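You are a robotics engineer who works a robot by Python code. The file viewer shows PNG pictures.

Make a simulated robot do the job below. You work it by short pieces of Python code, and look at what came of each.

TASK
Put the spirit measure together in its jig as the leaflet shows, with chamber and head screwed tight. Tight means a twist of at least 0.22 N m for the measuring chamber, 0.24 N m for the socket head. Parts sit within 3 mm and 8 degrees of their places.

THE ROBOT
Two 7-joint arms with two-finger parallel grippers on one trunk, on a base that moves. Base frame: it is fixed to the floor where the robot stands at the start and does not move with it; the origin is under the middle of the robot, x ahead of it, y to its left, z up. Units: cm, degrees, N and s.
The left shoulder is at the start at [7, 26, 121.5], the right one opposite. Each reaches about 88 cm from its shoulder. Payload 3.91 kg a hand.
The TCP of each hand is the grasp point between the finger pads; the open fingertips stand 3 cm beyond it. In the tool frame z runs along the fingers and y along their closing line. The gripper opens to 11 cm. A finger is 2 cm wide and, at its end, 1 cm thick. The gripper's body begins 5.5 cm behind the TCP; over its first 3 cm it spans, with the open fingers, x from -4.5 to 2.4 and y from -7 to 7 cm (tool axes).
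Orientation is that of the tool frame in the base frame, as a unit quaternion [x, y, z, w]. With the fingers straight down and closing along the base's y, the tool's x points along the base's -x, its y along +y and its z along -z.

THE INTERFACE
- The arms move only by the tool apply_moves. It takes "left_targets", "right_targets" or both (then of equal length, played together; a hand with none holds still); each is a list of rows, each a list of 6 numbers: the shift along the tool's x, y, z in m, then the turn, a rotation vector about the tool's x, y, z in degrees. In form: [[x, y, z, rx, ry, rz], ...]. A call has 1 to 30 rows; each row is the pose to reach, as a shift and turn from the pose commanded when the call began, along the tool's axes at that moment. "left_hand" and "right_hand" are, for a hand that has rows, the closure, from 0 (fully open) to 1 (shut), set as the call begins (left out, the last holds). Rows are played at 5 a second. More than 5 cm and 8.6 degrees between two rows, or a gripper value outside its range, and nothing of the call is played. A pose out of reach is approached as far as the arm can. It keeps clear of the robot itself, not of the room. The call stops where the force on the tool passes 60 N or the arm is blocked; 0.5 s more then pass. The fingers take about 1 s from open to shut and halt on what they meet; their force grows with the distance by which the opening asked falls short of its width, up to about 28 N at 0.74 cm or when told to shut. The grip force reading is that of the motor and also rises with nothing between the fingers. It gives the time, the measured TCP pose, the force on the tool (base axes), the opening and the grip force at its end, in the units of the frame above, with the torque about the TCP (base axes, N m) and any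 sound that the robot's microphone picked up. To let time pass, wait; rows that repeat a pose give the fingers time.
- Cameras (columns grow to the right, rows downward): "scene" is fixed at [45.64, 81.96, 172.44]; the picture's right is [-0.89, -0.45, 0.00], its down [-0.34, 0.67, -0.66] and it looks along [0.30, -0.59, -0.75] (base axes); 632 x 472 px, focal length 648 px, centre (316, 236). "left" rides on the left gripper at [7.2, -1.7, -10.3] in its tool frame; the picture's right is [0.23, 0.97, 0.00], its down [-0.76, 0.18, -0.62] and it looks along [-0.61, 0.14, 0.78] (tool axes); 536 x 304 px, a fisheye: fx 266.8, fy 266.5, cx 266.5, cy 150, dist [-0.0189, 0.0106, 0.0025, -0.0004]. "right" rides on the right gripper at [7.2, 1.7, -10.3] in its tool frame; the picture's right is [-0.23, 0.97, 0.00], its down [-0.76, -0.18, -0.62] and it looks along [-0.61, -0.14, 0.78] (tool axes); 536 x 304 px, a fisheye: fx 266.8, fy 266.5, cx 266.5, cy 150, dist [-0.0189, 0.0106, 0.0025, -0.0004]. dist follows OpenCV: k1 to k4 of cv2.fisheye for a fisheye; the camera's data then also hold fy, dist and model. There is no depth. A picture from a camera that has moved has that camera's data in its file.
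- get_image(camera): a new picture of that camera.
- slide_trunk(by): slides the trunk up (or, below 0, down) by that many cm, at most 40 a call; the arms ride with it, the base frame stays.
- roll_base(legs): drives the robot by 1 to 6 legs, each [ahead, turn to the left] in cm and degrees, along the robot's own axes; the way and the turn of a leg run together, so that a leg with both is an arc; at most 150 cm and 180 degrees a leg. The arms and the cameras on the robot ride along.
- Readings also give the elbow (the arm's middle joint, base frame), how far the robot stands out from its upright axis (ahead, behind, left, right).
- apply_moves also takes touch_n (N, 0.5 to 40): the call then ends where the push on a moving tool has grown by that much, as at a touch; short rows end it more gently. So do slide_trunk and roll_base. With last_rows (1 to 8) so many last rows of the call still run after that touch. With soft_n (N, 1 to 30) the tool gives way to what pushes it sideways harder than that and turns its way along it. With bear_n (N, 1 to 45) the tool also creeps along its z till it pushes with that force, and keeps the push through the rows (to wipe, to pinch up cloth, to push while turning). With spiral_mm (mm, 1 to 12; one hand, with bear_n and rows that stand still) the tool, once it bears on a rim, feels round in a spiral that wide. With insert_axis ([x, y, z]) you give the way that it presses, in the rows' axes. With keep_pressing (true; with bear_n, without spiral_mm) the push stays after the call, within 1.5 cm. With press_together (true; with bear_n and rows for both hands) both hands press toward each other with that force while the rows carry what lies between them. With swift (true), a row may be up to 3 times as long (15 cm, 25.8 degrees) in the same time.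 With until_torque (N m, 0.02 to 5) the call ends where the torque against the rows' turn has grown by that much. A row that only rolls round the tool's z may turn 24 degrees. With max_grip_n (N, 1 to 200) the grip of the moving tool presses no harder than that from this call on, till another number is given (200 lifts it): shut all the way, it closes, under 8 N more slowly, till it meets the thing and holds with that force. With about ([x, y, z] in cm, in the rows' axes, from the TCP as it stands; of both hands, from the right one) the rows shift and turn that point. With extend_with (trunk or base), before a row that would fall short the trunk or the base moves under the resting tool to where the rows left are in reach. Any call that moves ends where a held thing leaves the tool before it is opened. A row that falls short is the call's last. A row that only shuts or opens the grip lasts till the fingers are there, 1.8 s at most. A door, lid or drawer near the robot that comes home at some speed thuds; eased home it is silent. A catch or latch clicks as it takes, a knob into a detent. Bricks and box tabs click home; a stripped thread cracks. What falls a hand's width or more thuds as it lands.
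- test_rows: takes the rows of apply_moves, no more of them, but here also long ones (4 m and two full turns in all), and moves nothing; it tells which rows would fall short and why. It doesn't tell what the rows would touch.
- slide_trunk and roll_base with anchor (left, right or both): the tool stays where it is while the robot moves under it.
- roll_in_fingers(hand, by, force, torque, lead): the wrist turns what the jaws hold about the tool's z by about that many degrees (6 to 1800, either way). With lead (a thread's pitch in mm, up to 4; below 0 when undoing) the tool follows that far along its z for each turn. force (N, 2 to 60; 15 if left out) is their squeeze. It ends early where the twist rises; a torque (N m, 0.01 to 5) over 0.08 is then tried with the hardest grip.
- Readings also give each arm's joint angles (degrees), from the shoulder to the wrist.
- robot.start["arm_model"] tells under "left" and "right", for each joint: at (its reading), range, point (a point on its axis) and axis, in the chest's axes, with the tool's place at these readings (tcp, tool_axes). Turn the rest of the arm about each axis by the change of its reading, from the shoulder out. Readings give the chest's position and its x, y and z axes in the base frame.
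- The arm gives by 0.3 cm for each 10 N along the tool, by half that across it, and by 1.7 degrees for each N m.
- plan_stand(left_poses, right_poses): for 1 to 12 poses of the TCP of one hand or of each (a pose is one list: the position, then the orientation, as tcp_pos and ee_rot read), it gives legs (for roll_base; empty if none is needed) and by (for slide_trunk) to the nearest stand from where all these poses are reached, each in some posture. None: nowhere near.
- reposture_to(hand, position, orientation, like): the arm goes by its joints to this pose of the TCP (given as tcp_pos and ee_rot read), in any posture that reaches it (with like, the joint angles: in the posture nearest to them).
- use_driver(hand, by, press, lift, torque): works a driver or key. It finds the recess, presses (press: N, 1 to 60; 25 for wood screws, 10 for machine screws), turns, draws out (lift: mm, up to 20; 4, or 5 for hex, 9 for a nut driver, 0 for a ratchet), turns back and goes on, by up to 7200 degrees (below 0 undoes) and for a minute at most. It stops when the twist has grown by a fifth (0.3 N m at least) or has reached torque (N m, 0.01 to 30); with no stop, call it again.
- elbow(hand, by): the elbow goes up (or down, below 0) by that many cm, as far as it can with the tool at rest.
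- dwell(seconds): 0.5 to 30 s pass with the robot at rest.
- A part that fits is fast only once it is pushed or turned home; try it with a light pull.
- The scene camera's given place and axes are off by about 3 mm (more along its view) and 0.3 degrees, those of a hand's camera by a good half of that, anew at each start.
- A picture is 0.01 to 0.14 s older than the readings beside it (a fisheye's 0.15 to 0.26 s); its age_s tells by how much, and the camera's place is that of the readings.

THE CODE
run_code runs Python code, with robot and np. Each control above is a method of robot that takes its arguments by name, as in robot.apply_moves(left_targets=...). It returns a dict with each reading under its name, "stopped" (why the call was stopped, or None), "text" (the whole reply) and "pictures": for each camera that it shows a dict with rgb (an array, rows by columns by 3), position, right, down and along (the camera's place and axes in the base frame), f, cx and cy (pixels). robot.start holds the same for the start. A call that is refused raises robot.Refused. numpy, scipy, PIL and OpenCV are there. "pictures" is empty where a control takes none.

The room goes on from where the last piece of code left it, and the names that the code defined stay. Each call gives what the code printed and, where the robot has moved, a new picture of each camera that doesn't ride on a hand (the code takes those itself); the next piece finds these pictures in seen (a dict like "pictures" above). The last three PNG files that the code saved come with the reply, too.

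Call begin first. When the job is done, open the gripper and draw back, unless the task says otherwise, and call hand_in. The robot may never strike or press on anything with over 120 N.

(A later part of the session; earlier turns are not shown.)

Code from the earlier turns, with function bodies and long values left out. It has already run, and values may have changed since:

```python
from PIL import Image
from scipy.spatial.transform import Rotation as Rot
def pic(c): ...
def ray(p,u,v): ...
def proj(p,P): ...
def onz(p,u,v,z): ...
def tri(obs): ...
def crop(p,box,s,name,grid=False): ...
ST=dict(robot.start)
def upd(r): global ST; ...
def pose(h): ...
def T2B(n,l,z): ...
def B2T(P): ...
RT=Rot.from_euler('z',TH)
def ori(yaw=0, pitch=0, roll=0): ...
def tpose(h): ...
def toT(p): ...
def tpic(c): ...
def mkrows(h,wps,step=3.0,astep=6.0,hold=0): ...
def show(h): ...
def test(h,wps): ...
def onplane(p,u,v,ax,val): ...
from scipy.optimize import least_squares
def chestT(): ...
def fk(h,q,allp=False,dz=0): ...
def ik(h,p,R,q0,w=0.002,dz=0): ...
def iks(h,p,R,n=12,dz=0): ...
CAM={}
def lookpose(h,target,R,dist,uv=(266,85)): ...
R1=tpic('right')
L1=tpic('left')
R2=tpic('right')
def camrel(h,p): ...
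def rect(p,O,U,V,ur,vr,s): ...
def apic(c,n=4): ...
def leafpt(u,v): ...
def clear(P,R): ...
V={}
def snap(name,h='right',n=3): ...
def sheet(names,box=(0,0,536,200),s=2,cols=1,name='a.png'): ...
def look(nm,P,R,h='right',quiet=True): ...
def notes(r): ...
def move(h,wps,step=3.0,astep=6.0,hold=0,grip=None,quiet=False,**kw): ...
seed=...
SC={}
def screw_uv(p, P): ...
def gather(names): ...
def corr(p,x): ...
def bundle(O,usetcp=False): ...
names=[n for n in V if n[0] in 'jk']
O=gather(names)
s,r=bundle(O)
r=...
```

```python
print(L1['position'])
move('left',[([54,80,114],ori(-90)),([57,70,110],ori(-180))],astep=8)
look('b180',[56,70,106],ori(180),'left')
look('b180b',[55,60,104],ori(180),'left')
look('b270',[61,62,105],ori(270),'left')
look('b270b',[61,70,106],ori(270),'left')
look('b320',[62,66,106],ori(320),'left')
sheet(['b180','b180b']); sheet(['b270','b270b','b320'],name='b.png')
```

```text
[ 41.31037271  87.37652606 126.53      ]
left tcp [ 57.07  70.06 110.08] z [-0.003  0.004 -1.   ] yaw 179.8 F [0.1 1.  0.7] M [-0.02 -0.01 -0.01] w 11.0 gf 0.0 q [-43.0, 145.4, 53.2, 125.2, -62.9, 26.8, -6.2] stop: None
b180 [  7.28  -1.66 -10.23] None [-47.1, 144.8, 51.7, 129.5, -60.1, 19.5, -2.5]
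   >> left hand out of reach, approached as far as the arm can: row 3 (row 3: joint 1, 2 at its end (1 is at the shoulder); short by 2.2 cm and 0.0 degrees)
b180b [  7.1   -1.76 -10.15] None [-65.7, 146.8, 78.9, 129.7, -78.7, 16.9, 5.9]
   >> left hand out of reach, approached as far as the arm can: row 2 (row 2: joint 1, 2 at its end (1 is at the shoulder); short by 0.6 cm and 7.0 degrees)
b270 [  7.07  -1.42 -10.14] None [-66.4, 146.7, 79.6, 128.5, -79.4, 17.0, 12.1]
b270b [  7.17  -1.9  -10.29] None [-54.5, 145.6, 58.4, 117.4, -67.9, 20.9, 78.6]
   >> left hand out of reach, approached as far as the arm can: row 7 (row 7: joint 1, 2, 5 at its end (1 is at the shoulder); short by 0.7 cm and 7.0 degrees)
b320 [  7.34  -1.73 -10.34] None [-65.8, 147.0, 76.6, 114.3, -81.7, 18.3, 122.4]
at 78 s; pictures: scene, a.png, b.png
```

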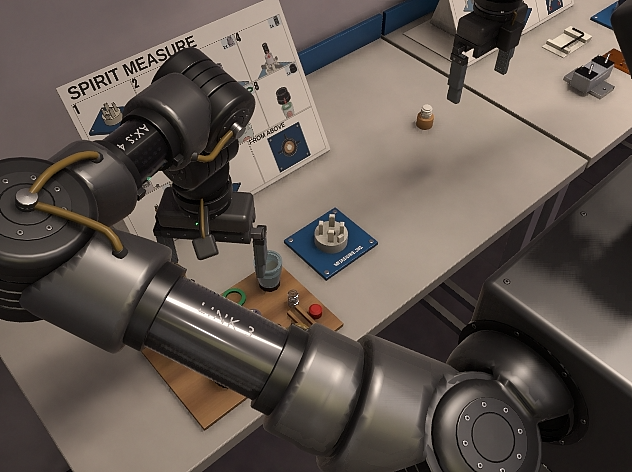

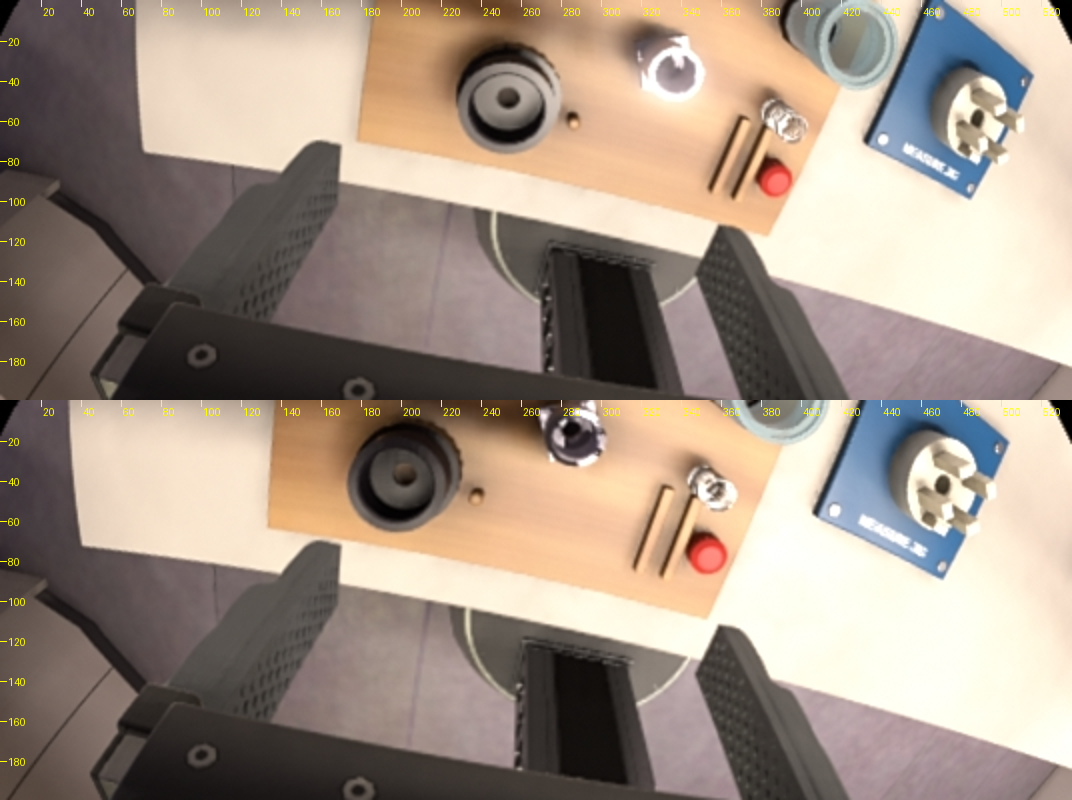

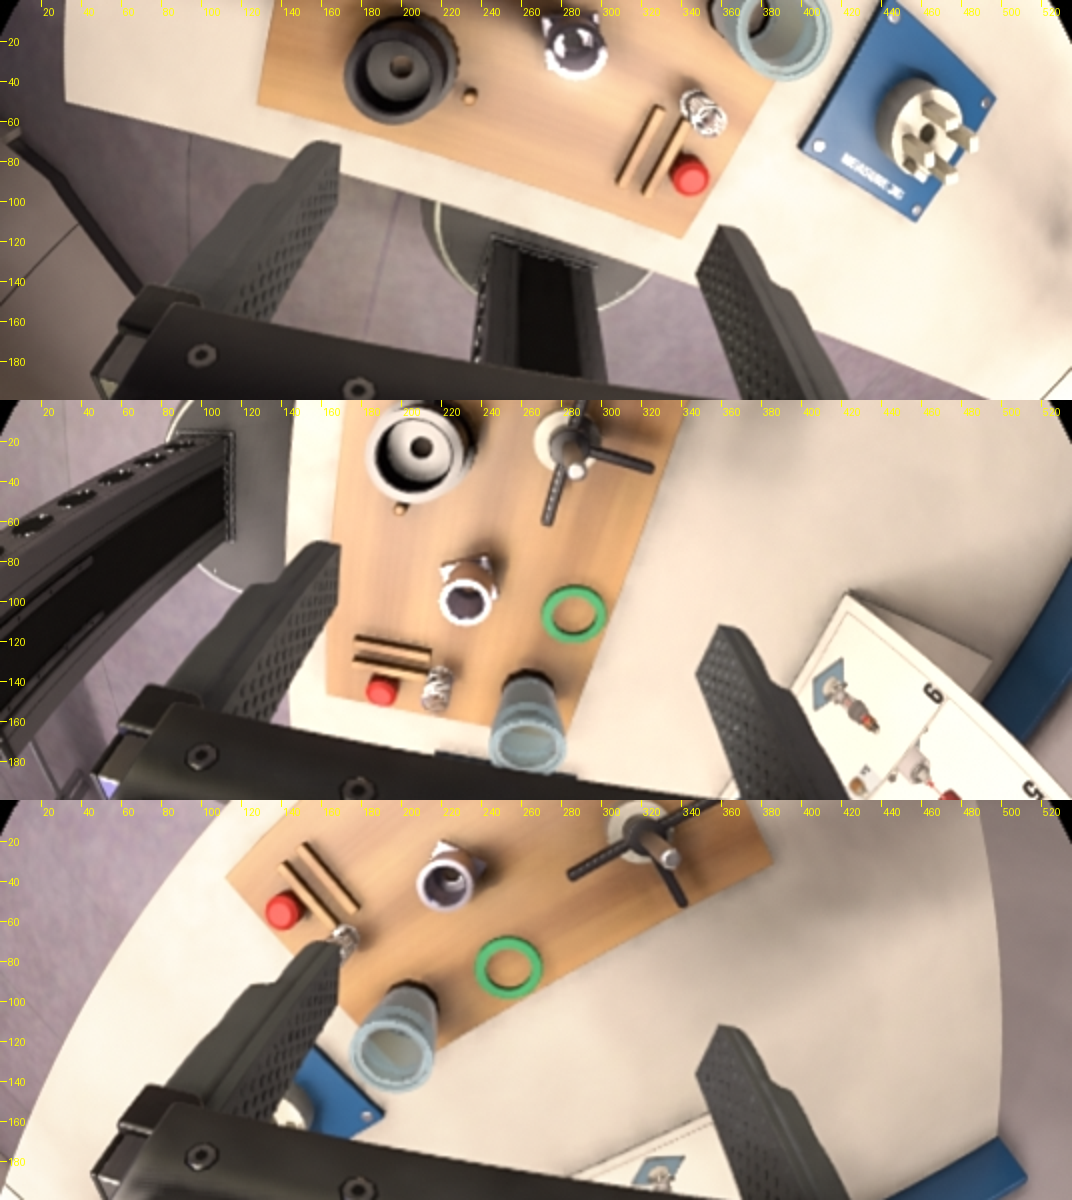

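```python
move('left',[([58,72,114],ori(280)),([50,90,120],ori(200))],astep=8)
q0=np.array(ST['left_joint angles'])
out=iks('left',[52,88,120],ori(180),10)
for q,e,m in out:
    if q[0]>60:
        for t in np.linspace(0,1,9):
            p_,R_,PP=fk('left',q0+(q-q0)*t,True); print('   ',p_.round(0),R_[:,2].round(2),PP[3].round(0))
```

```text
left tcp [ 50.06  89.95 119.82] z [ 0.004 -0.005 -1.   ] yaw -160.0 F [-0.7 -0.2 -0.6] M [ 0.02 -0.01 -0.03] w 11.0 gf 0.1 q [-4.4, 134.3, 14.8, 118.8, -70.7, 41.5, -26.6] stop: None
   left [ -9. 138.  17. 118. -67.  42. -42.] 0.0 marg 9 elbow [ 28.  95. 149.]
   left [145. -13. 110. 118.  57.  44. -20.] 0.0 marg 10 elbow [ 43.  64. 152.]
    [ 50.  90. 120.] [ 0.01 -0.01 -1.  ] [ 25.  96. 148.]
    [ 53.  82. 133.] [ 0.52 -0.48 -0.71] [ 19. 103. 139.]
    [ 44.  79. 150.] [ 0.57 -0.82 -0.06] [ 19. 107. 129.]
    [ 23.  83. 158.] [ 0.1  -0.89  0.44] [ 25. 107. 120.]
    [  4.  92. 148.] [-0.55 -0.71  0.44] [ 36. 104. 117.]
    [  1. 102. 129.] [-0.92 -0.4  -0.01] [ 46.  98. 122.]
    [ 16. 107. 113.] [-0.82 -0.12 -0.56] [ 52.  88. 132.]
    [ 37. 102. 111.] [-0.41  0.   -0.91] [ 51.  77. 143.]
    [ 52.  88. 120.] [-0. -0. -1.] [ 43.  64. 152.]
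at 82 s; pictures: scene
```

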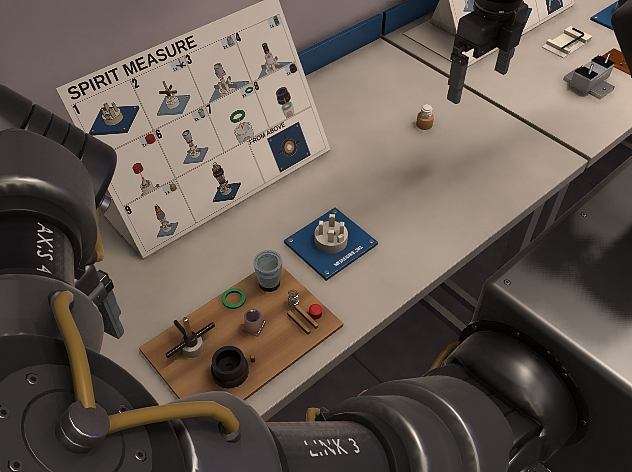

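```python
q,e,m=ik('left',np.array([60,72,116.]),ori(180),[136,39,-124,118,-71,29,-15]); print(q.round(0),e,m)
for t in np.linspace(0,1,9):
    p_,R_,PP=fk('left',q0+(q-q0)*t,True); print('   ',p_.round(0),R_[:,2].round(2),PP[3].round(0))
def repost(h,P,R,like=None):
    kw={} if like is None else dict(like=[float(x) for x in like])
    r=upd(robot.reposture_to(hand=h,position=[float(x) for x in T2B(*P)],orientation=[float(x) for x in (RT*R).as_quat()],**kw)); notes(r); show(h); return r
qL=q
```

```text
[ 141.   34. -126.  114.  -70.   36.  -18.] 0.00113709298911316 14.182968506061982
    [ 50.  90. 120.] [ 0.01 -0.01 -1.  ] [ 25.  96. 148.]
    [ 47.  95. 117.] [ 0.12 -0.22 -0.97] [ 19. 102. 142.]
    [ 46.  94. 112.] [ 0.18 -0.43 -0.88] [ 17. 106. 133.]
    [ 49.  90. 108.] [ 0.16 -0.61 -0.77] [ 20. 108. 125.]
    [ 53.  83. 106.] [ 0.06 -0.71 -0.7 ] [ 27. 107. 121.]
    [ 55.  76. 107.] [-0.07 -0.69 -0.72] [ 35. 105. 122.]
    [ 57.  71. 109.] [-0.15 -0.56 -0.82] [ 42. 101. 127.]
    [ 59.  69. 111.] [-0.13 -0.31 -0.94] [ 44.  96. 136.]
    [ 60.  72. 116.] [ 0. -0. -1.] [ 42.  89. 146.]
at 82 s; pictures: none, as the robot has not moved
```

```python
r=upd(robot.slide_trunk(by=10)); notes(r)
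try:
    repost('left',[60,72,126],ori(180),qL)
except robot.Refused as e: print('refused',e)
print(ST['chest position'])
```

```text
refused it found no way there; nothing moved
[29.25, 35.39, 131.41]
at 84 s; pictures: scene
```

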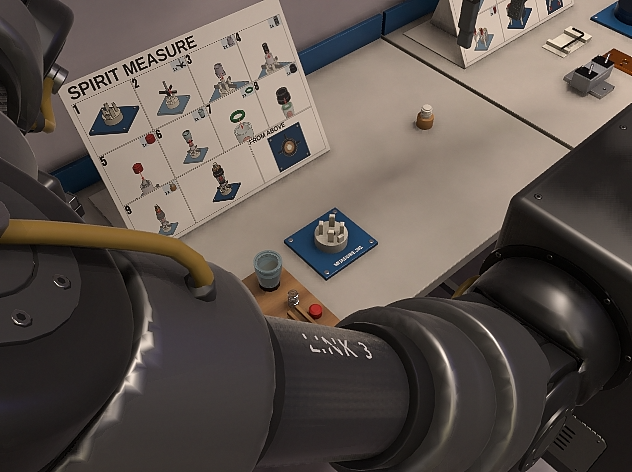

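```python
q0=np.array(ST['left_joint angles'])
for tgt in ([60,68,115.],[58,66,112.]):
    q,e,m=ik('left',np.array(tgt),ori(180),qL); print(q.round(0),e,m)
    print([fk('left',q0+(q-q0)*t)[0].round(0).tolist() for t in np.linspace(0,1,9)])
    zmin=min(fk('left',q0+(q-q0)*t)[0][2] for t in np.linspace(0,1,19))
    if zmin>tgt[2]-4.5 and zmin>107:
        try:
            repost('left',tgt,ori(180),q); break
        except robot.Refused as e: print('refused',e)
```

```text
[ 125.   32. -122.  120.  -66.   20.   -7.] 0.0007896681458434261 18.372578387250783
[[50.0, 90.0, 130.0], [47.0, 95.0, 126.0], [47.0, 94.0, 120.0], [49.0, 89.0, 115.0], [52.0, 82.0, 112.0], [55.0, 74.0, 111.0], [56.0, 69.0, 111.0], [58.0, 66.0, 112.0], [60.0, 68.0, 115.0]]
refused it found no way there; nothing moved
[ 121.   30. -120.  125.  -64.   14.   -0.] 0.0010081437666866237 19.229338969230696
[[50.0, 90.0, 130.0], [47.0, 95.0, 125.0], [47.0, 94.0, 119.0], [49.0, 89.0, 114.0], [52.0, 81.0, 111.0], [54.0, 73.0, 110.0], [55.0, 67.0, 110.0], [56.0, 64.0, 110.0], [58.0, 66.0, 112.0]]
refused it found no way there; nothing moved
at 84 s; pictures: scene
```

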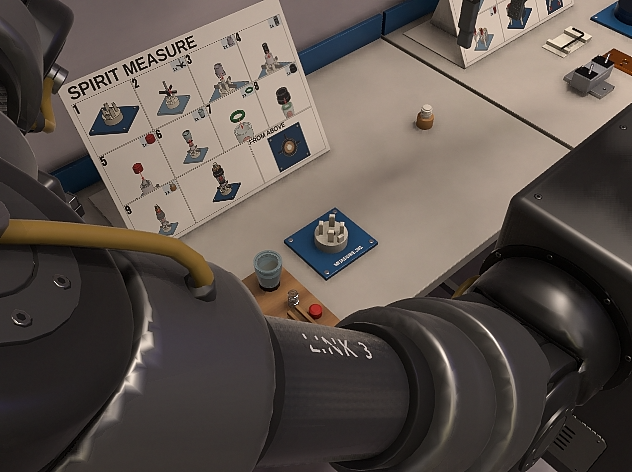

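```python
done=False
for tgt in ([60,50,118.],[62,45,122.],[55,60,118.],[52,65,118.],[60,60,125.],[65,70,118.],[70,70,118.]):
    q,e,m=ik('left',np.array(tgt),ori(180),qL); print(tgt,q.round(0),round(e,2),round(m))
    for like in (q,None) if tgt[1]<55 else (q,):
        try:
            repost('left',tgt,ori(180),like); done=True; break
        except robot.Refused as e: print('refused',e)
    if done: break
```

```text
[60, 50, 118.0] [ 126.    7. -114.  109.  -61.   28.   11.] 0.0 23
refused it found no way there; nothing moved
refused it found no way there; nothing moved
[62, 45, 122.0] [ 130.   -1. -114.   96.  -61.   37.    7.] 0.0 22
refused it found no way there; nothing moved
refused it found no way there; nothing moved
[55, 60, 118.0] [ 129.   23. -114.  128.  -62.   23.   13.] 0.0 16
refused it found no way there; nothing moved
[52, 65, 118.0] [ 131.   31. -115.  137.  -64.   22.   12.] 0.0 7
refused it found no way there; nothing moved
[60, 60, 125.0] [ 136.   21. -118.  113.  -64.   36.   -0.] 0.0 20
refused it found no way there; nothing moved
[65, 70, 118.0] [ 128.   30. -125.  107.  -67.   26.  -18.] 0.0 17
refused it found no way there; nothing moved
[70, 70, 118.0] [ 125.   25. -128.   94.  -67.   30.  -27.] 0.0 17
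left tcp [ 70.06  70.12 118.13] z [ 0.004 -0.001 -1.   ] yaw -179.7 F [ 0.5 -0.1  0.6] M [-0.    0.01  0.  ] w 11.0 gf 0.1 q [123.4, 26.5, -124.4, 93.2, -70.1, 28.3, -27.7] stop: None
at 89 s; pictures: scene
```

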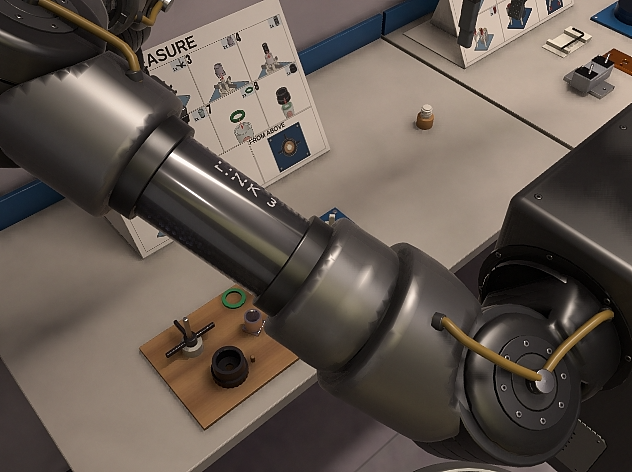

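```python
r=upd(robot.slide_trunk(by=-7)); notes(r)
look('c180',[62,72,107],ori(180),'left')
look('c90',[61,75,107],ori(90),'left')
look('c90b',[61,64,105],ori(90),'left')
look('c45',[61,60,105],ori(45),'left')
look('c135',[60,60,105],ori(135),'left')
look('c180b',[61,59,105],ori(180),'left')
look('c270',[61,58,105],ori(270),'left')
sheet(['c180','c90','c90b']); sheet(['c45','c135','c180b','c270'],name='b.png')
```

```text
c180 [  7.14  -1.72 -10.23] None [123.2, 36.4, -123.7, 114.7, -67.7, 19.0, -16.6]
c90 [  7.25  -1.63 -10.3 ] None [125.7, 40.6, -127.0, 116.8, -67.3, 17.9, -109.6]
c90b [  7.32  -1.47 -10.33] None [119.6, 26.2, -120.8, 117.0, -63.3, 16.0, -93.3]
c45 [  7.46  -1.66 -10.19] None [120.3, 19.7, -121.1, 115.6, -60.3, 17.6, -132.9]
c135 [  7.2   -1.72 -10.32] None [117.0, 22.3, -114.9, 117.4, -65.8, 15.9, -42.5]
c180b [  7.08  -1.61 -10.35] None [115.2, 20.6, -113.2, 114.2, -67.8, 15.9, 1.1]
c270 [  7.22  -1.86 -10.28] None [113.8, 19.4, -110.4, 113.4, -70.5, 15.8, 92.2]
at 105 s; pictures: scene, a.png, b.png
```

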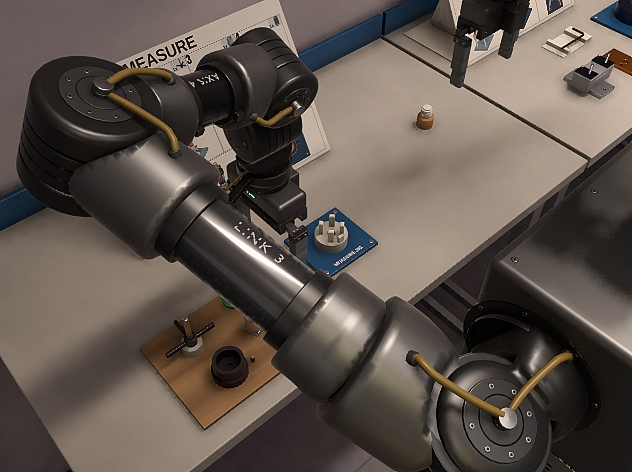

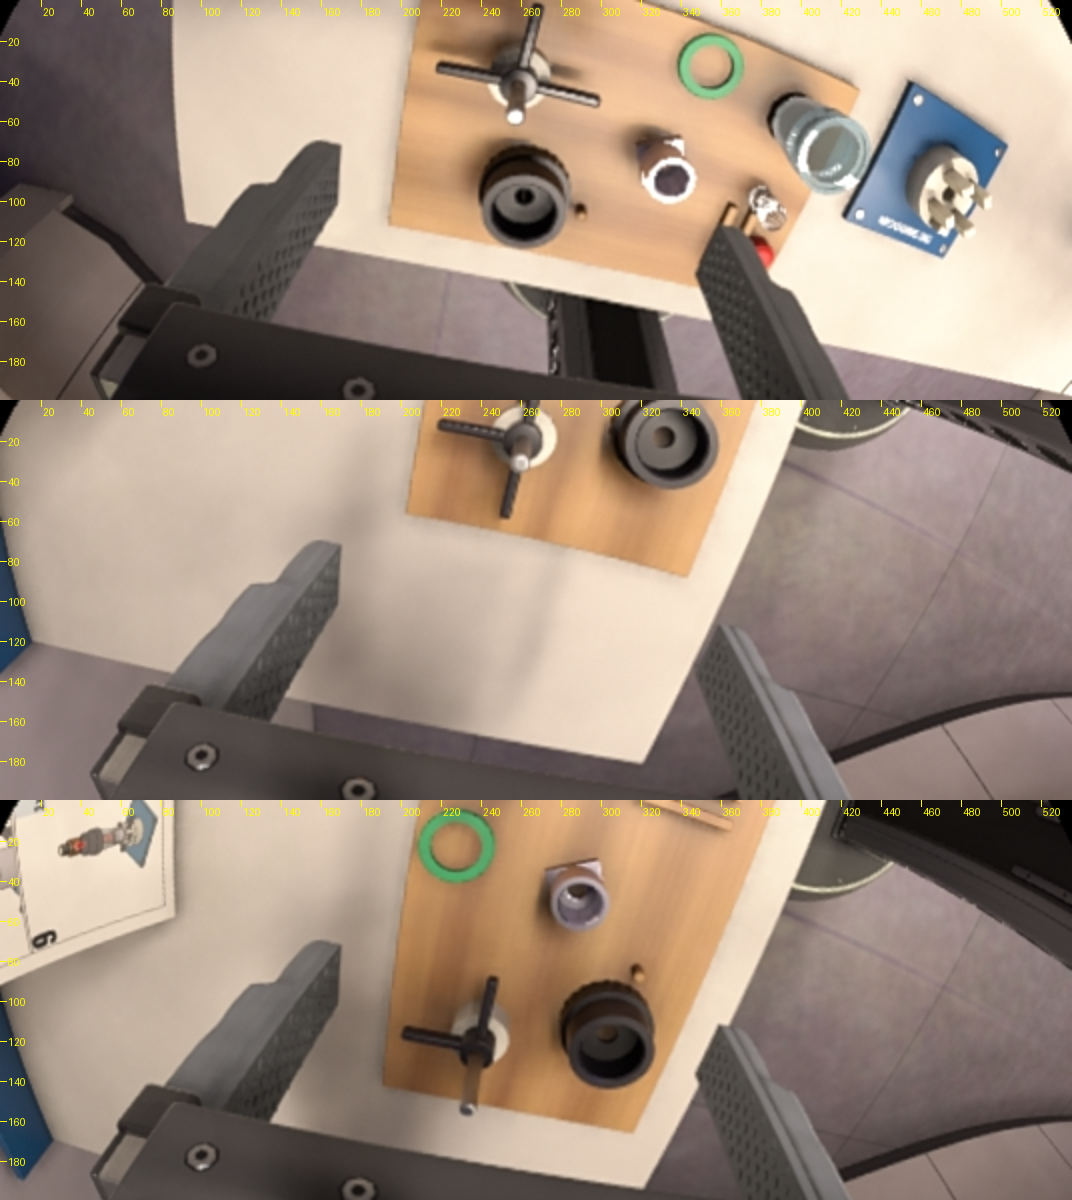

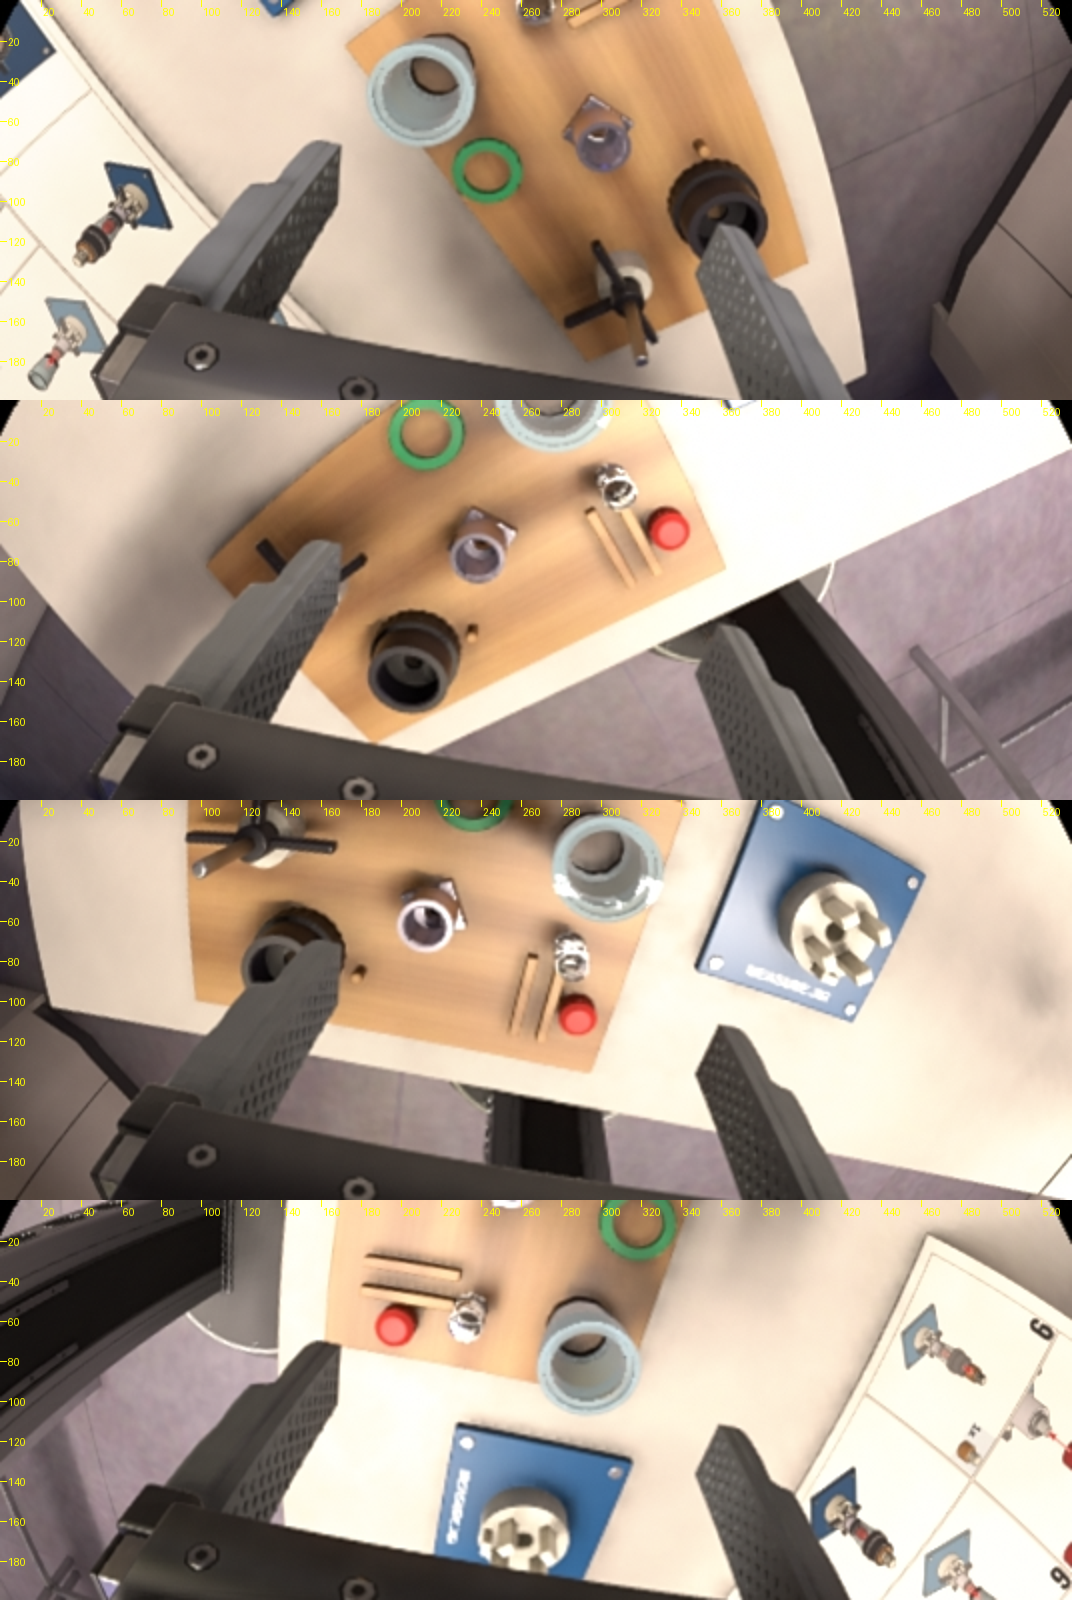

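```python
look('m270',[64,44,103],ori(270),'left')
look('m320',[64,42,101],ori(320),'left')
look('m225',[65,43,100],ori(225),'left')
look('m225h',[62,41,112],ori(225),'left')
look('m180h',[64,43,110],ori(180),'left')
look('m180',[66,43,100],ori(180),'left')
look('m135',[65,42,99.5],ori(135),'left')
look('m90',[64,42,101],ori(90),'left')
look('m45',[63,42,102],ori(45),'left')
look('m90h',[64,43,111],ori(90),'left')
sheet(['m270','m320','m225','m225h','m180h','m180','m135','m90'],box=(140,0,400,160),s=2,cols=2)
```

```text
m270 [  7.    -1.79 -10.19] None [109.1, -1.4, -109.3, 91.3, -69.5, 18.7, 92.3]
m320 [  7.39  -1.85 -10.27] None [106.0, -4.9, -109.1, 86.5, -70.7, 17.1, 141.0]
m225 [  7.09  -1.63 -10.35] None [113.8, -7.1, -124.6, 89.8, -52.1, 23.6, 51.7]
m225h [  7.31  -1.68 -10.21] None [126.8, -6.7, -116.1, 92.1, -57.5, 35.2, 54.9]
m180h [  7.11  -1.69 -10.25] None [128.4, -7.2, -125.9, 92.2, -47.2, 36.7, 10.9]
m180 [  7.01  -1.83 -10.28] None [114.4, -8.5, -127.3, 87.2, -50.1, 25.4, 6.2]
m135 [  7.26  -1.72 -10.35] None [113.5, -8.9, -125.4, 88.0, -51.5, 24.4, -37.6]
m90 [  7.29  -1.54 -10.17] None [115.9, -8.6, -125.2, 90.5, -50.3, 25.4, -80.9]
m45 [  7.37  -1.72 -10.34] None [117.7, -8.6, -124.8, 93.2, -49.2, 25.2, -122.8]
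m90h [  7.38  -1.57 -10.37] None [123.2, -4.1, -115.2, 90.2, -62.0, 33.0, -85.6]
at 124 s; pictures: scene, a.png
```

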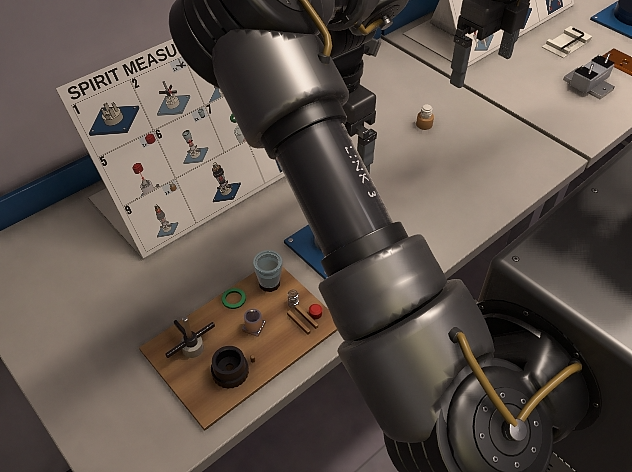

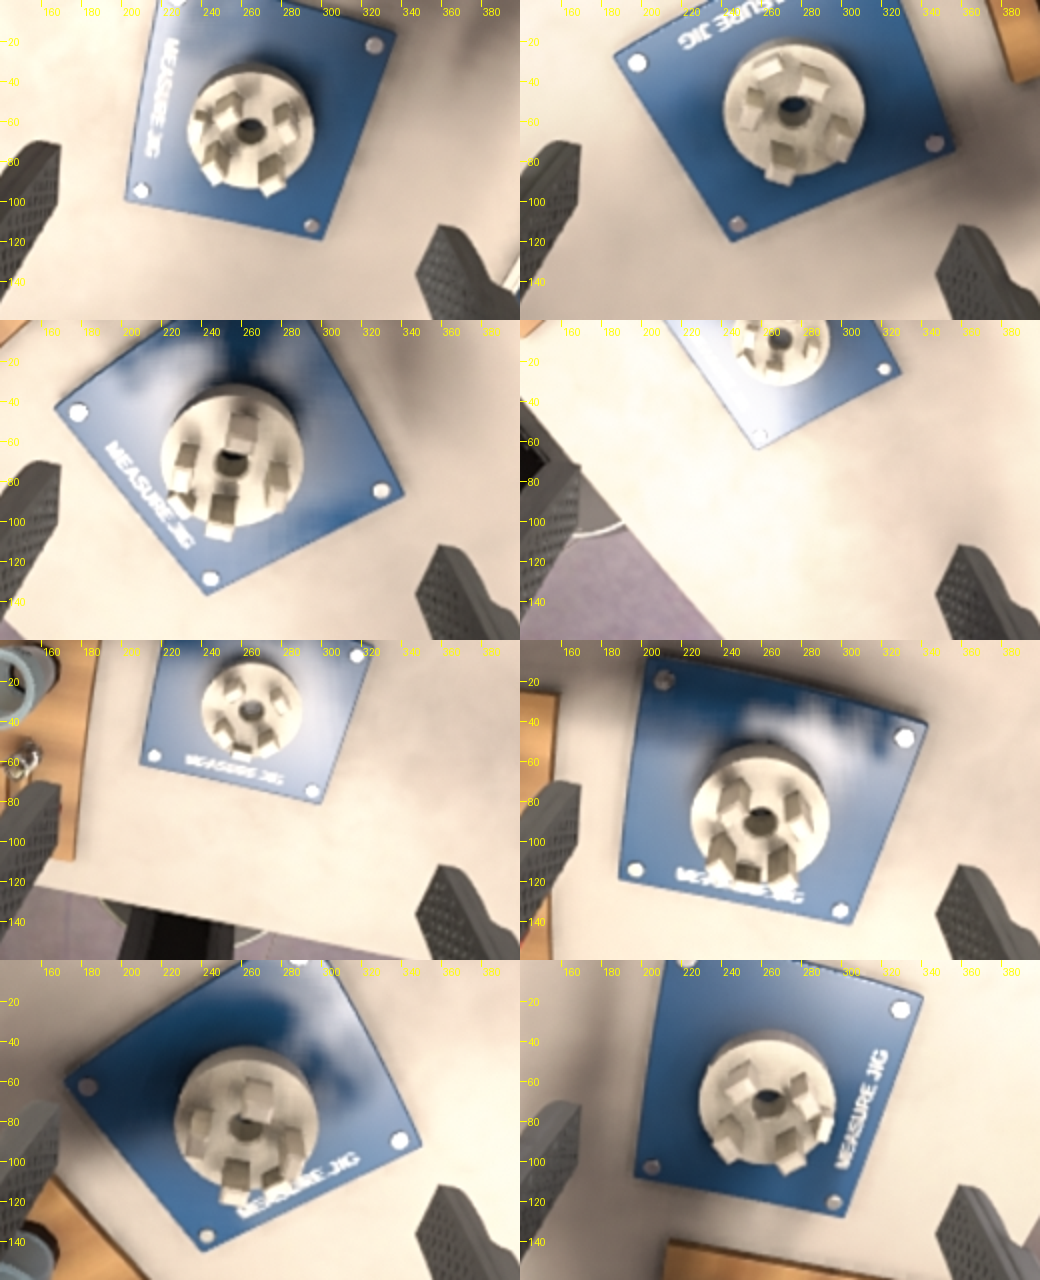

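```python
for h in ['left','right']:
    A=[];b=[]
    for n,p in V.items():
        if p.get('hand')==h:
            A.append(np.c_[p['R'].as_matrix()[:2,:2],np.eye(2)]); b.append((p['position']-p['tcp'])[:2])
    A=np.vstack(A);b=np.concatenate(b); x=np.linalg.lstsq(A,b,rcond=None)[0]; print(h,x.round(3),(A@x-b).std().round(3))
SC={k:s.x[6+3*i:9+3*i]*[1,1,0]+[0,0,88.8] for i,k in enumerate(sorted(SC))}
namesL=[n for n in V if n[0] in 'bcm']
OL=gather(namesL); print(len(OL))
sL,rL=bundle(OL)
for o,e in zip(OL,rL): print(o[0],o[1],o[2].round(1),e.round(1))
_=bundle(OL,True)
```

```text
left [ 7.248 -1.721 -0.119 -0.047] 0.093
right [ 7.235  1.722 -0.088 -0.06 ] 0.082
37
rms 0.74 x [ 0.064  0.098  0.026 -0.18   0.1    0.08 ]
[[68.48 48.01 88.98]
 [68.39 37.77 88.99]
 [59.24 37.98 89.09]
 [59.34 48.06 88.97]]
b180 B [511.6  40.6] [ 0.1 -0. ]
b180 C [484.8  93.7] [-0.2  0.1]
b180 D [441.1  69.4] [-0.4  0.1]
b180b D [417.  55.] [1.4 0.2]
b270 A [446.5   7.8] [-0.   0.9]
b270 C [457.8 104.7] [-0.1  1. ]
b270 D [409.2  72.8] [-0.3  0.7]
c180 A [458.7  49.6] [ 0.  -0.2]
c180 B [498.5  75.9] [ 0.7 -0.4]
c180 C [471.  124.1] [ 0.1 -0.2]
c180 D [429.5 106.8] [-0.  -0.4]
c180b B [456.   41.1] [ 0.3 -0.4]
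c180b C [424.8 104.6] [-0.  -0.5]
c270 A [307.1 135.8] [-0.1  0.3]
c270 D [232.9 121.1] [0.2 0.1]
m270 A [326.7  22.4] [-0.1 -2.8]
m270 B [295.1 112.5] [-0.  -1.1]
m320 B [248.4 111.9] [-0.6  1. ]
m320 C [198.1  31. ] [-0.2  0.5]
m225 B [330.3  85. ] [-0.8 -0.1]
m225 C [244.8 129.1] [-1.3 -0.5]
m225 D [178.7  46.1] [-1.  -0.4]
m225h B [321.7  24.1] [0.2 0.3]
m180h D [216.8  57.5] [-0.1  0.5]
m180 A [211.3  19.9] [ 0.5 -1.8]
m180 C [299.8 135.1] [ 0.7 -1.3]
m180 D [197.4 114.6] [ 0.9 -1.7]
m135 A [183.2  63.1] [1.3 1.4]
m135 C [339.6  90.1] [0.5 1.5]
m135 D [243.1 137.7] [1.3 0.4]
m90 A [205.5 103.1] [-0.5 -0.2]
m90 C [330.1  24.5] [-0.4  0.1]
m90 D [296.8 120.7] [-0.8 -0.5]
m45 B [190.9  49.3] [ 0.5 -0. ]
m45 D [330.4  87.1] [0.3 0.4]
m90h A [221.  59.] [-0.5  0.8]
m90h D [290.3  74.1] [-0.4  0.1]
rms 0.6 x [0.075 0.024 0.097 0.    0.052 0.015]
[[68.64 48.03 88.94]
 [68.5  37.85 88.94]
 [59.36 37.98 89.01]
 [59.45 48.11 88.95]]
at 124 s; pictures: none, as the robot has not moved
```

```python
J=np.array([63.98,42.95])
for yaw,pit in [(90,50),(60,50),(120,50),(45,50)]:
    P,R=lookpose('right',[J[0],J[1],94],ori(yaw,pit,0),21,(266,110))
    print(yaw,pit,P.round(1),'cam',(P+R.apply(CAM['right']['pos'])).round(1)); iks('right',P,R,6)
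```

```text
90 50 [63.1 35.1 96.8] cam [61.5 22.5 97.9]
   right [ 71.  42. -82. 109. -45.   8.  63.] 0.0 marg 35 elbow [ 50.  -5. 115.]
60 50 [59.3 36.5 96.8] cam [51.6 26.4 97.9]
   right [ 63.  42. -78. 130. -43. -34.  92.] 0.0 marg 14 elbow [ 49.  -5. 111.]
120 50 [67.2 35.7 96.8] cam [72.1 24.  97.9]
   right [  86.   26. -102.   78.  -51.   44.   34.] 0.0 marg 33 elbow [ 57.   4. 122.]
45 50 [57.8 38.  96.8] cam [47.8 30.2 97.9]
   right [ 74.  34. -94. 136. -46. -56. 119.] 0.0 marg 8 elbow [ 53.  -0. 115.]
at 124 s; pictures: none, as the robot has not moved
```

```python
move('left',[([63,60,113],ori(135)),([62,73,110],ori(180))],astep=8)
P,R=lookpose('right',[J[0],J[1],94],ori(90,50,0),22,(266,110)); print(P)
r=test('right',[([62,25,112],ori(90,0)),(P+[0,-3,10],R),(P,R)])
if 'every row' in r['text']:
    move('right',[([62,25,112],ori(90,0)),(P+[0,-3,10],R)],astep=8)
    look('s1',P,R,'right',False)
    def up(n,box=(0,0,536,200),s=2,name='a.png'):
        im=crop(V[n],box,s,None); im=im.rotate(180); 
        if name: im.save(name)
        return im
    up('s1',(60,0,476,190),3)
```

```text
left tcp [ 61.87  73.02 110.21] z [-0.002 -0.    -1.   ] yaw -180.0 F [ 0.1 -0.5 -0.4] M [-0.01 -0.01 -0.03] w 11.0 gf 0.0 q [126.5, 37.9, -121.6, 113.9, -71.6, 22.7, -18.8] stop: None
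[63.03072829 34.09895493 96.97319551]
every row is in reach
right tcp [ 62.92  31.08 106.91] z [-0.005  0.762 -0.648] yaw 90.3 F [0.  0.2 0.3] M [ 0.    0.   -0.01] w 11.01 gf 0.1 q [99.5, 48.3, -104.6, 115.1, -32.8, 19.4, 76.4] stop: None
right tcp [62.97 34.3  96.94] z [ 0.006  0.766 -0.643] yaw 89.7 F [ 0.7  0.4 -0.4] M [ 0.   -0.01  0.  ] w 11.01 gf 0.0 q [86.4, 42.5, -107.4, 110.1, -26.1, 10.7, 68.0] stop: None
s1 [  7.3    1.79 -10.55] None [86.4, 42.5, -107.4, 110.1, -26.1, 10.7, 68.0]
at 133 s; pictures: scene, a.png
```

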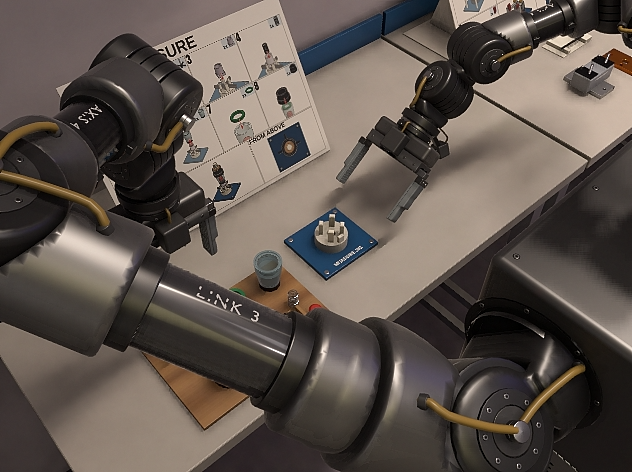

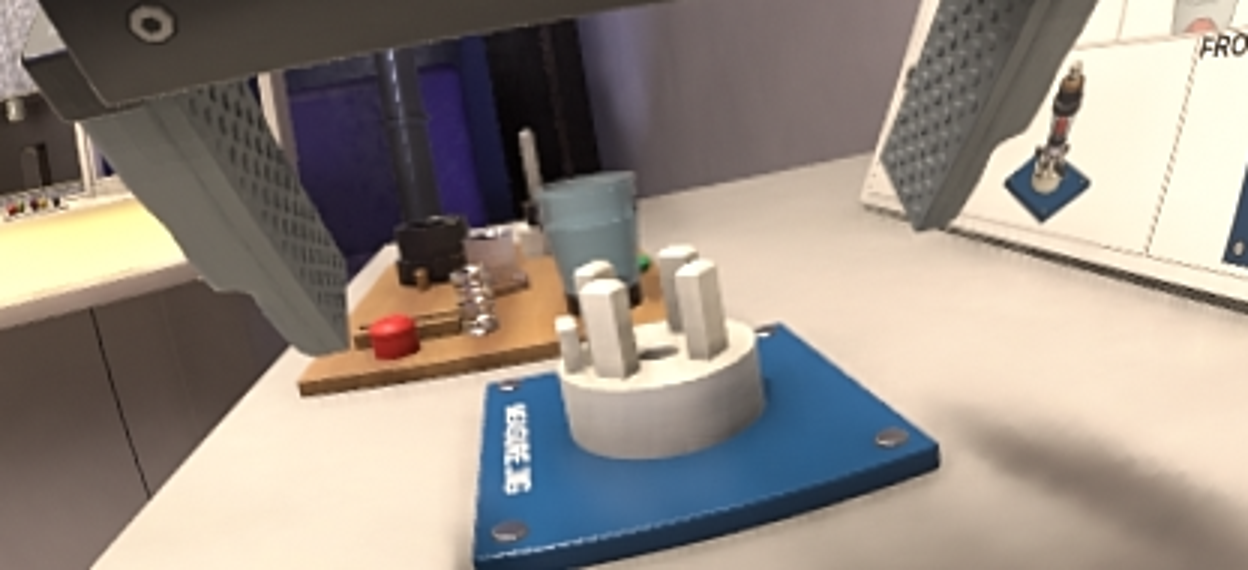

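```python
MNOM={}
for h in ['left','right']:
    MNOM[h]=np.mean([p['R'].inv().apply(p['position']-p['tcp']) for p in V.values() if p.get('hand')==h],0)
print(MNOM)
MNOM={'left':np.array([7.22,-1.71,-10.27]),'right':np.array([7.22,1.72,-10.47])}
def fused(p):
    q=dict(p); q['position']=0.45*p['position']+0.55*(p['tcp']+p['R'].apply(MNOM[p['hand']])); return q
SC={k:sL.x[6+3*i:9+3*i] for i,k in enumerate(sorted(SC))}
allnames=[n for n in V if 'hand' in V[n]]
OA=gather(allnames); vn=sorted(set(o[0] for o in OA)); ks=sorted(SC)
FV={n:fused(V[n]) for n in vn}
def fA(x):
    res=[]
    cs={n:corr(FV[n],x[(0 if V[n]['hand']=='left' else 6):][:6]+x[24+6*i:30+6*i]) for i,n in enumerate(vn)}
    for n,k,uv in OA:
        i=ks.index(k); res+=list((proj(cs[n],x[12+3*i:15+3*i])-uv)/0.25)
    pv=x[24:].reshape(-1,6)/np.array([.045,.045,.045,.07,.07,.07])
    return np.r_[res,x[:12]/np.array([.15,.15,.2,.17,.17,.17]*2),pv.ravel()]
x0=np.r_[np.zeros(12),np.concatenate([SC[k] for k in ks]),np.zeros(6*len(vn))]
sA=least_squares(fA,x0,loss='soft_l1',f_scale=2)
cov=np.linalg.inv(sA.jac.T@sA.jac); sd=np.sqrt(np.diag(cov))
print(sA.x[:12].round(3),sd[:12].round(3)); print(sA.x[12:24].reshape(4,3).round(2),sd[12:15].round(3))
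print('px rms',(sA.fun[:2*len(OA)].std()*.25).round(2),'view',sA.x[24:].reshape(-1,6).std(0).round(3))
MX={'left':sA.x[:6],'right':sA.x[6:12]}
SC={k:sA.x[12+3*i:15+3*i] for i,k in enumerate(ks)}
J=np.mean(list(SC.values()),0)[:2]; d=(SC['A']+SC['B']-SC['C']-SC['D']); e=(SC['A']+SC['D']-SC['B']-SC['C'])
print(J,np.degrees(np.arctan2(d[1],d[0])),np.degrees(np.arctan2(-e[0],e[1])))
def cal(p,refine=True):
    q=corr(fused(p),MX[p['hand']])
    if refine:
        ob=[]
        for k in SC:
            uv=screw_uv(q,SC[k])
            if uv is not None and np.linalg.norm(uv-proj(q,SC[k]))<3.5: ob.append((k,uv))
        if ob:
            f=lambda x: np.r_[np.concatenate([(proj(corr(q,x),SC[k])-uv)/0.3 for k,uv in ob]),x/np.array([.045,.045,.045,.07,.07,.07])]
            q=corr(q,least_squares(f,np.zeros(6)).x)
        q['nscrew']=len(ob)
    return q
C={n:cal(V[n]) for n in allnames}
from PIL import ImageDraw
def gridim(arr,ur,vr,s,uo=0,vo=0,st=1,lines=False):
    im=Image.fromarray(arr); d=ImageDraw.Draw(im,'RGBA')
    for u in np.arange(np.ceil((ur[0]+uo)/st)*st,ur[1]+uo,st):
        X=(u-uo-ur[0])*s; d.line([X,0,X,im.height if lines else 8],fill=(255,255,0,90 if lines else 255)); d.text((X+2,8),f'{u:g}',fill=(255,0,0))
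    for v in np.arange(np.ceil((vr[0]+vo)/st)*st,vr[1]+vo,st):
        Y=(vr[1]-(v-vo))*s; d.line([0,Y,im.width if lines else 8,Y],fill=(255,255,0,90 if lines else 255)); d.text((10,Y-5),f'{v:g}',fill=(255,0,0))
    return im
def side(p,c,zr,w=4,s=60,lines=True):
    d=np.r_[c[:2]-p['position'][:2],0]; d/=np.linalg.norm(d); U=np.cross(d,[0,0,1])
    return gridim(rect(p,np.array([c[0],c[1],0]),U,np.array([0,0,1.]),(-w,w),zr,s),(-w,w),zr,s,lines=lines)
def top(p,c,z,w=4,s=50,lines=True):
    # picture right = -l, up = +n
    return gridim(rect(p,np.array([c[0],c[1],z]),np.array([0,-1.,0]),np.array([1.,0,0]),(-w,w),(-w,w),s),(-w,w),(-w,w),s,lines=lines)
def tile(ims,cols,name):
    w=max(i.width for i in ims);h=max(i.height for i in ims);rows=(len(ims)+cols-1)//cols
    o=Image.new('RGB',(w*cols,h*rows))
    for i,im in enumerate(ims): o.paste(im,((i%cols)*w,(i//cols)*h))
    o.save(name)
tile([side(C['s1'],J,(87,96),4.5,70)],1,'a.png')
tile([top(C[n],J,90.9,3.2,60) for n in ['k300','j60','m225','m180','m135','m320']],3,'b.png')
```

```text
{'left': array([  7.21989276,  -1.68918315, -10.26902481]), 'right': array([  7.2197715 ,   1.74783492, -10.46584071])}
[ 0.081  0.135 -0.042 -0.105  0.066  0.1    0.094  0.091  0.089 -0.083
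  0.047 -0.033] [0.055 0.072 0.079 0.116 0.102 0.081 0.067 0.082 0.078 0.134 0.14  0.109]
[[68.6  47.96 88.98]
 [68.47 37.81 88.97]
 [59.32 37.92 89.07]
 [59.42 48.07 89.03]] [0.019 0.019 0.086]
px rms 0.14 view [0.034 0.036 0.015 0.038 0.034 0.031]
[63.95031227 42.93890826] -0.6965079801168254 -0.6478548742336628
at 133 s; pictures: a.png, b.png
```

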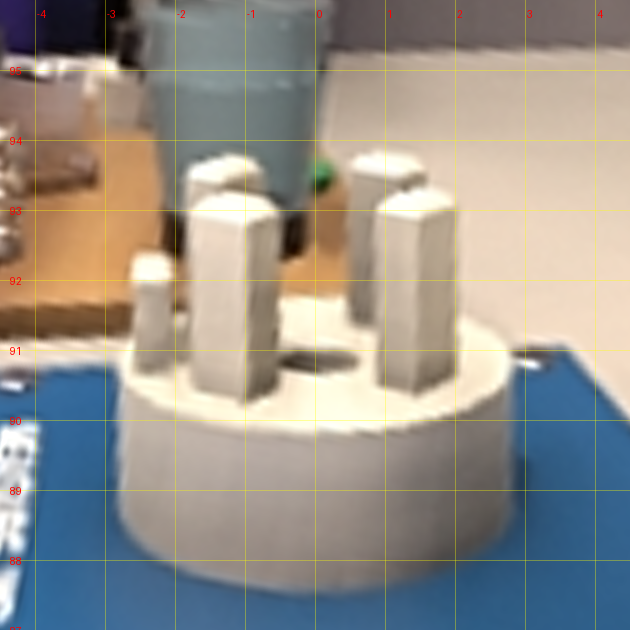

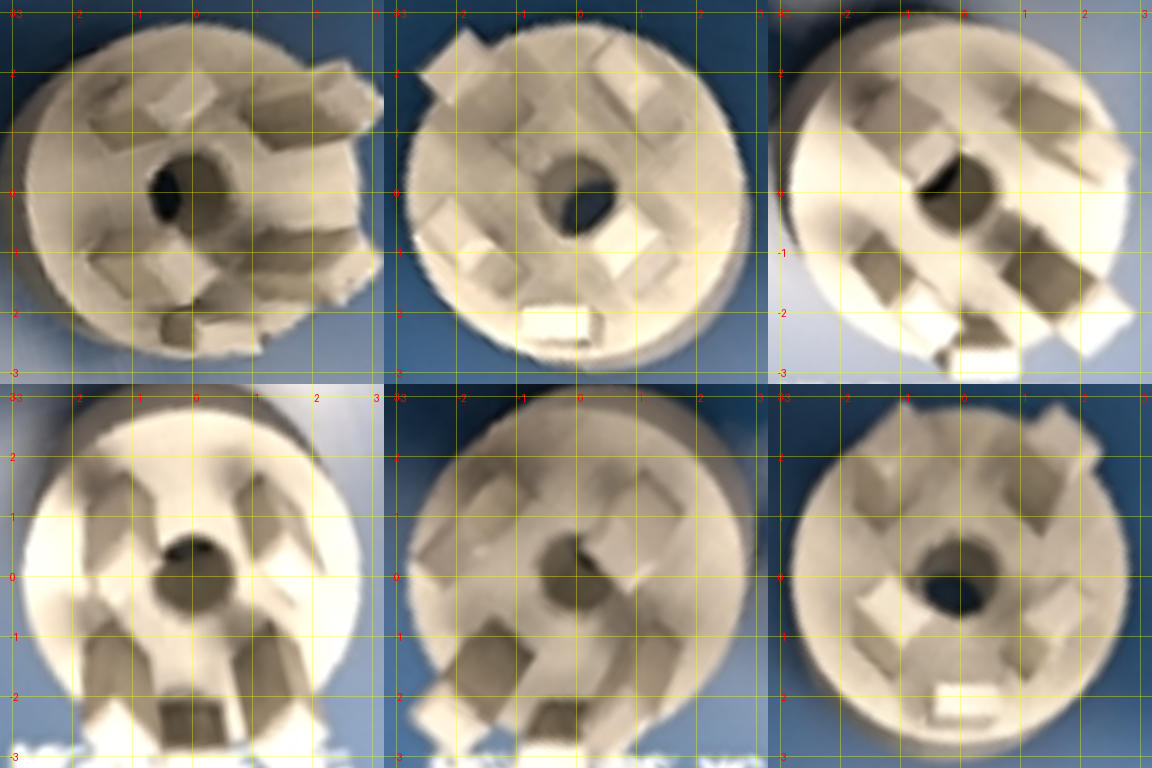

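```python
def T3(obs): 
    P,e=tri([(C[n],u,v) for n,u,v in obs]); return P.round(2),e
print('top',T3([('c180',257.3,57.7),('c90',259.3,31.3),('c90b',233.3,154.3),('c45',320.3,179),('c180b',99,35),('b270b',287.3,35.3),('b320',334.7,29)]))
print('arm -l',T3([('c180',298.5,50),('c90b',245.5,89.5),('c45',297.5,121),('c180b',167,23.5),('b270b',272.5,61.5),('b320',284,37.5)]))
print('arm +n',T3([('c180',268,3),('c90b',201.5,115.5),('c90',219,12),('c45',283,161),('b270b',326,33.5),('b320',341.5,52)]))
print('arm +l',T3([('c180',218.5,33.5),('c90',252.5,58),('c180b',93,17.5)]))
```

```text
top (array([62.03, 72.68, 96.57]), [0.07, 0.12, 0.13, 0.06, 0.06, 0.15, 0.08])
arm -l (array([62.  , 68.54, 91.24]), [0.03, 0.13, 0.06, 0.02, 0.1, 0.05])
arm +n (array([66.13, 72.66, 91.29]), [0.1, 0.12, 0.16, 0.06, 0.06, 0.15])
arm +l (array([62.06, 76.78, 91.48]), [0.12, 0.18, 0.13])
at 133 s; pictures: none, as the robot has not moved
```

```python
def lookc(nm,P,R,h,quiet=True):
    look(nm,P,R,h,quiet); C[nm]=cal(V[nm]); return C[nm]
P,R=lookpose('left',[60,72,92],ori(-90,50,0),22,(266,100)); print(P)
P2,R2_=lookpose('left',[59,62,91],ori(-40,45,0),24,(266,90)); print(P2)
r=test('left',[([62,84,112],ori(270,0)),(P+[0,2,8],R),(P,R),(P+[0,0,7],R),(P2+[0,0,4],R2_),(P2,R2_)])
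if 'every row' in r['text']:
    move('left',[([62,84,112],ori(270,0)),(P+[0,2,8],R)],astep=8)
    lookc('s2',P,R,'left',False)
    up('s2',(60,0,476,190),3)
```

```text
[59.57382034 80.91431386 95.90628098]
[50.92370621 68.18836648 97.11978808]
left hand would fall short: row 13, 14 (row 13: joint 4 at its end (1 is at the shoulder); short by 3.5 cm and 12.0 degrees; the last pose is in reach with the trunk moved by 5.0 cm; with extend_with the robot looks for a place from which the rows are in reach)
at 133 s; pictures: scene
```

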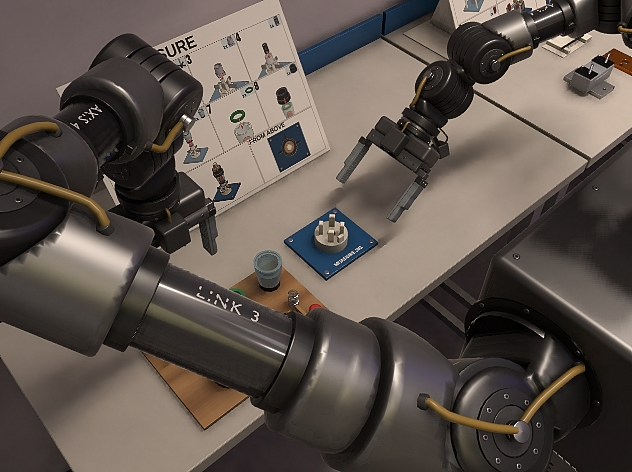

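```python
P=P+[0,1.5,0]
move('left',[([62,84,112],ori(270,0)),(P+[0,2,8],R)],astep=8)
lookc('s2',P,R,'left',False)
up('s2',(60,0,476,190),3)
P2,R2_=lookpose('left',[63,68,91],ori(-120,45,0),24,(266,90)); print(P2)
r=test('left',[(P+[0,0,6],R),(P2+[0,0,4],R2_),(P2,R2_)])
PL=np.array([62.03,72.67])
tile([side(C['s2'],PL,(87,98),5,60)],1,'b.png')
```

```text
left tcp [ 59.68  84.35 103.98] z [ 0.002 -0.765 -0.644] yaw -89.8 F [ 0.9  0.2 -0.1] M [ 0.01  0.03 -0.03] w 11.0 gf 0.0 q [112.5, 72.0, -124.3, 96.5, -49.7, 49.8, 36.1] stop: None
left tcp [59.52 82.58 95.87] z [-0.002 -0.764 -0.645] yaw -90.0 F [-0.5  1.1 -0.2] M [-0.01 -0.02 -0.01] w 11.0 gf 0.1 q [98.6, 69.5, -123.3, 95.8, -37.8, 44.3, 36.2] stop: None
s2 [  7.24  -1.77 -10.23] None [98.6, 69.5, -123.3, 95.8, -37.8, 44.3, 36.2]
[67.69191759 77.02819531 97.11978808]
every row is in reach
at 138 s; pictures: scene, a.png, b.png
```

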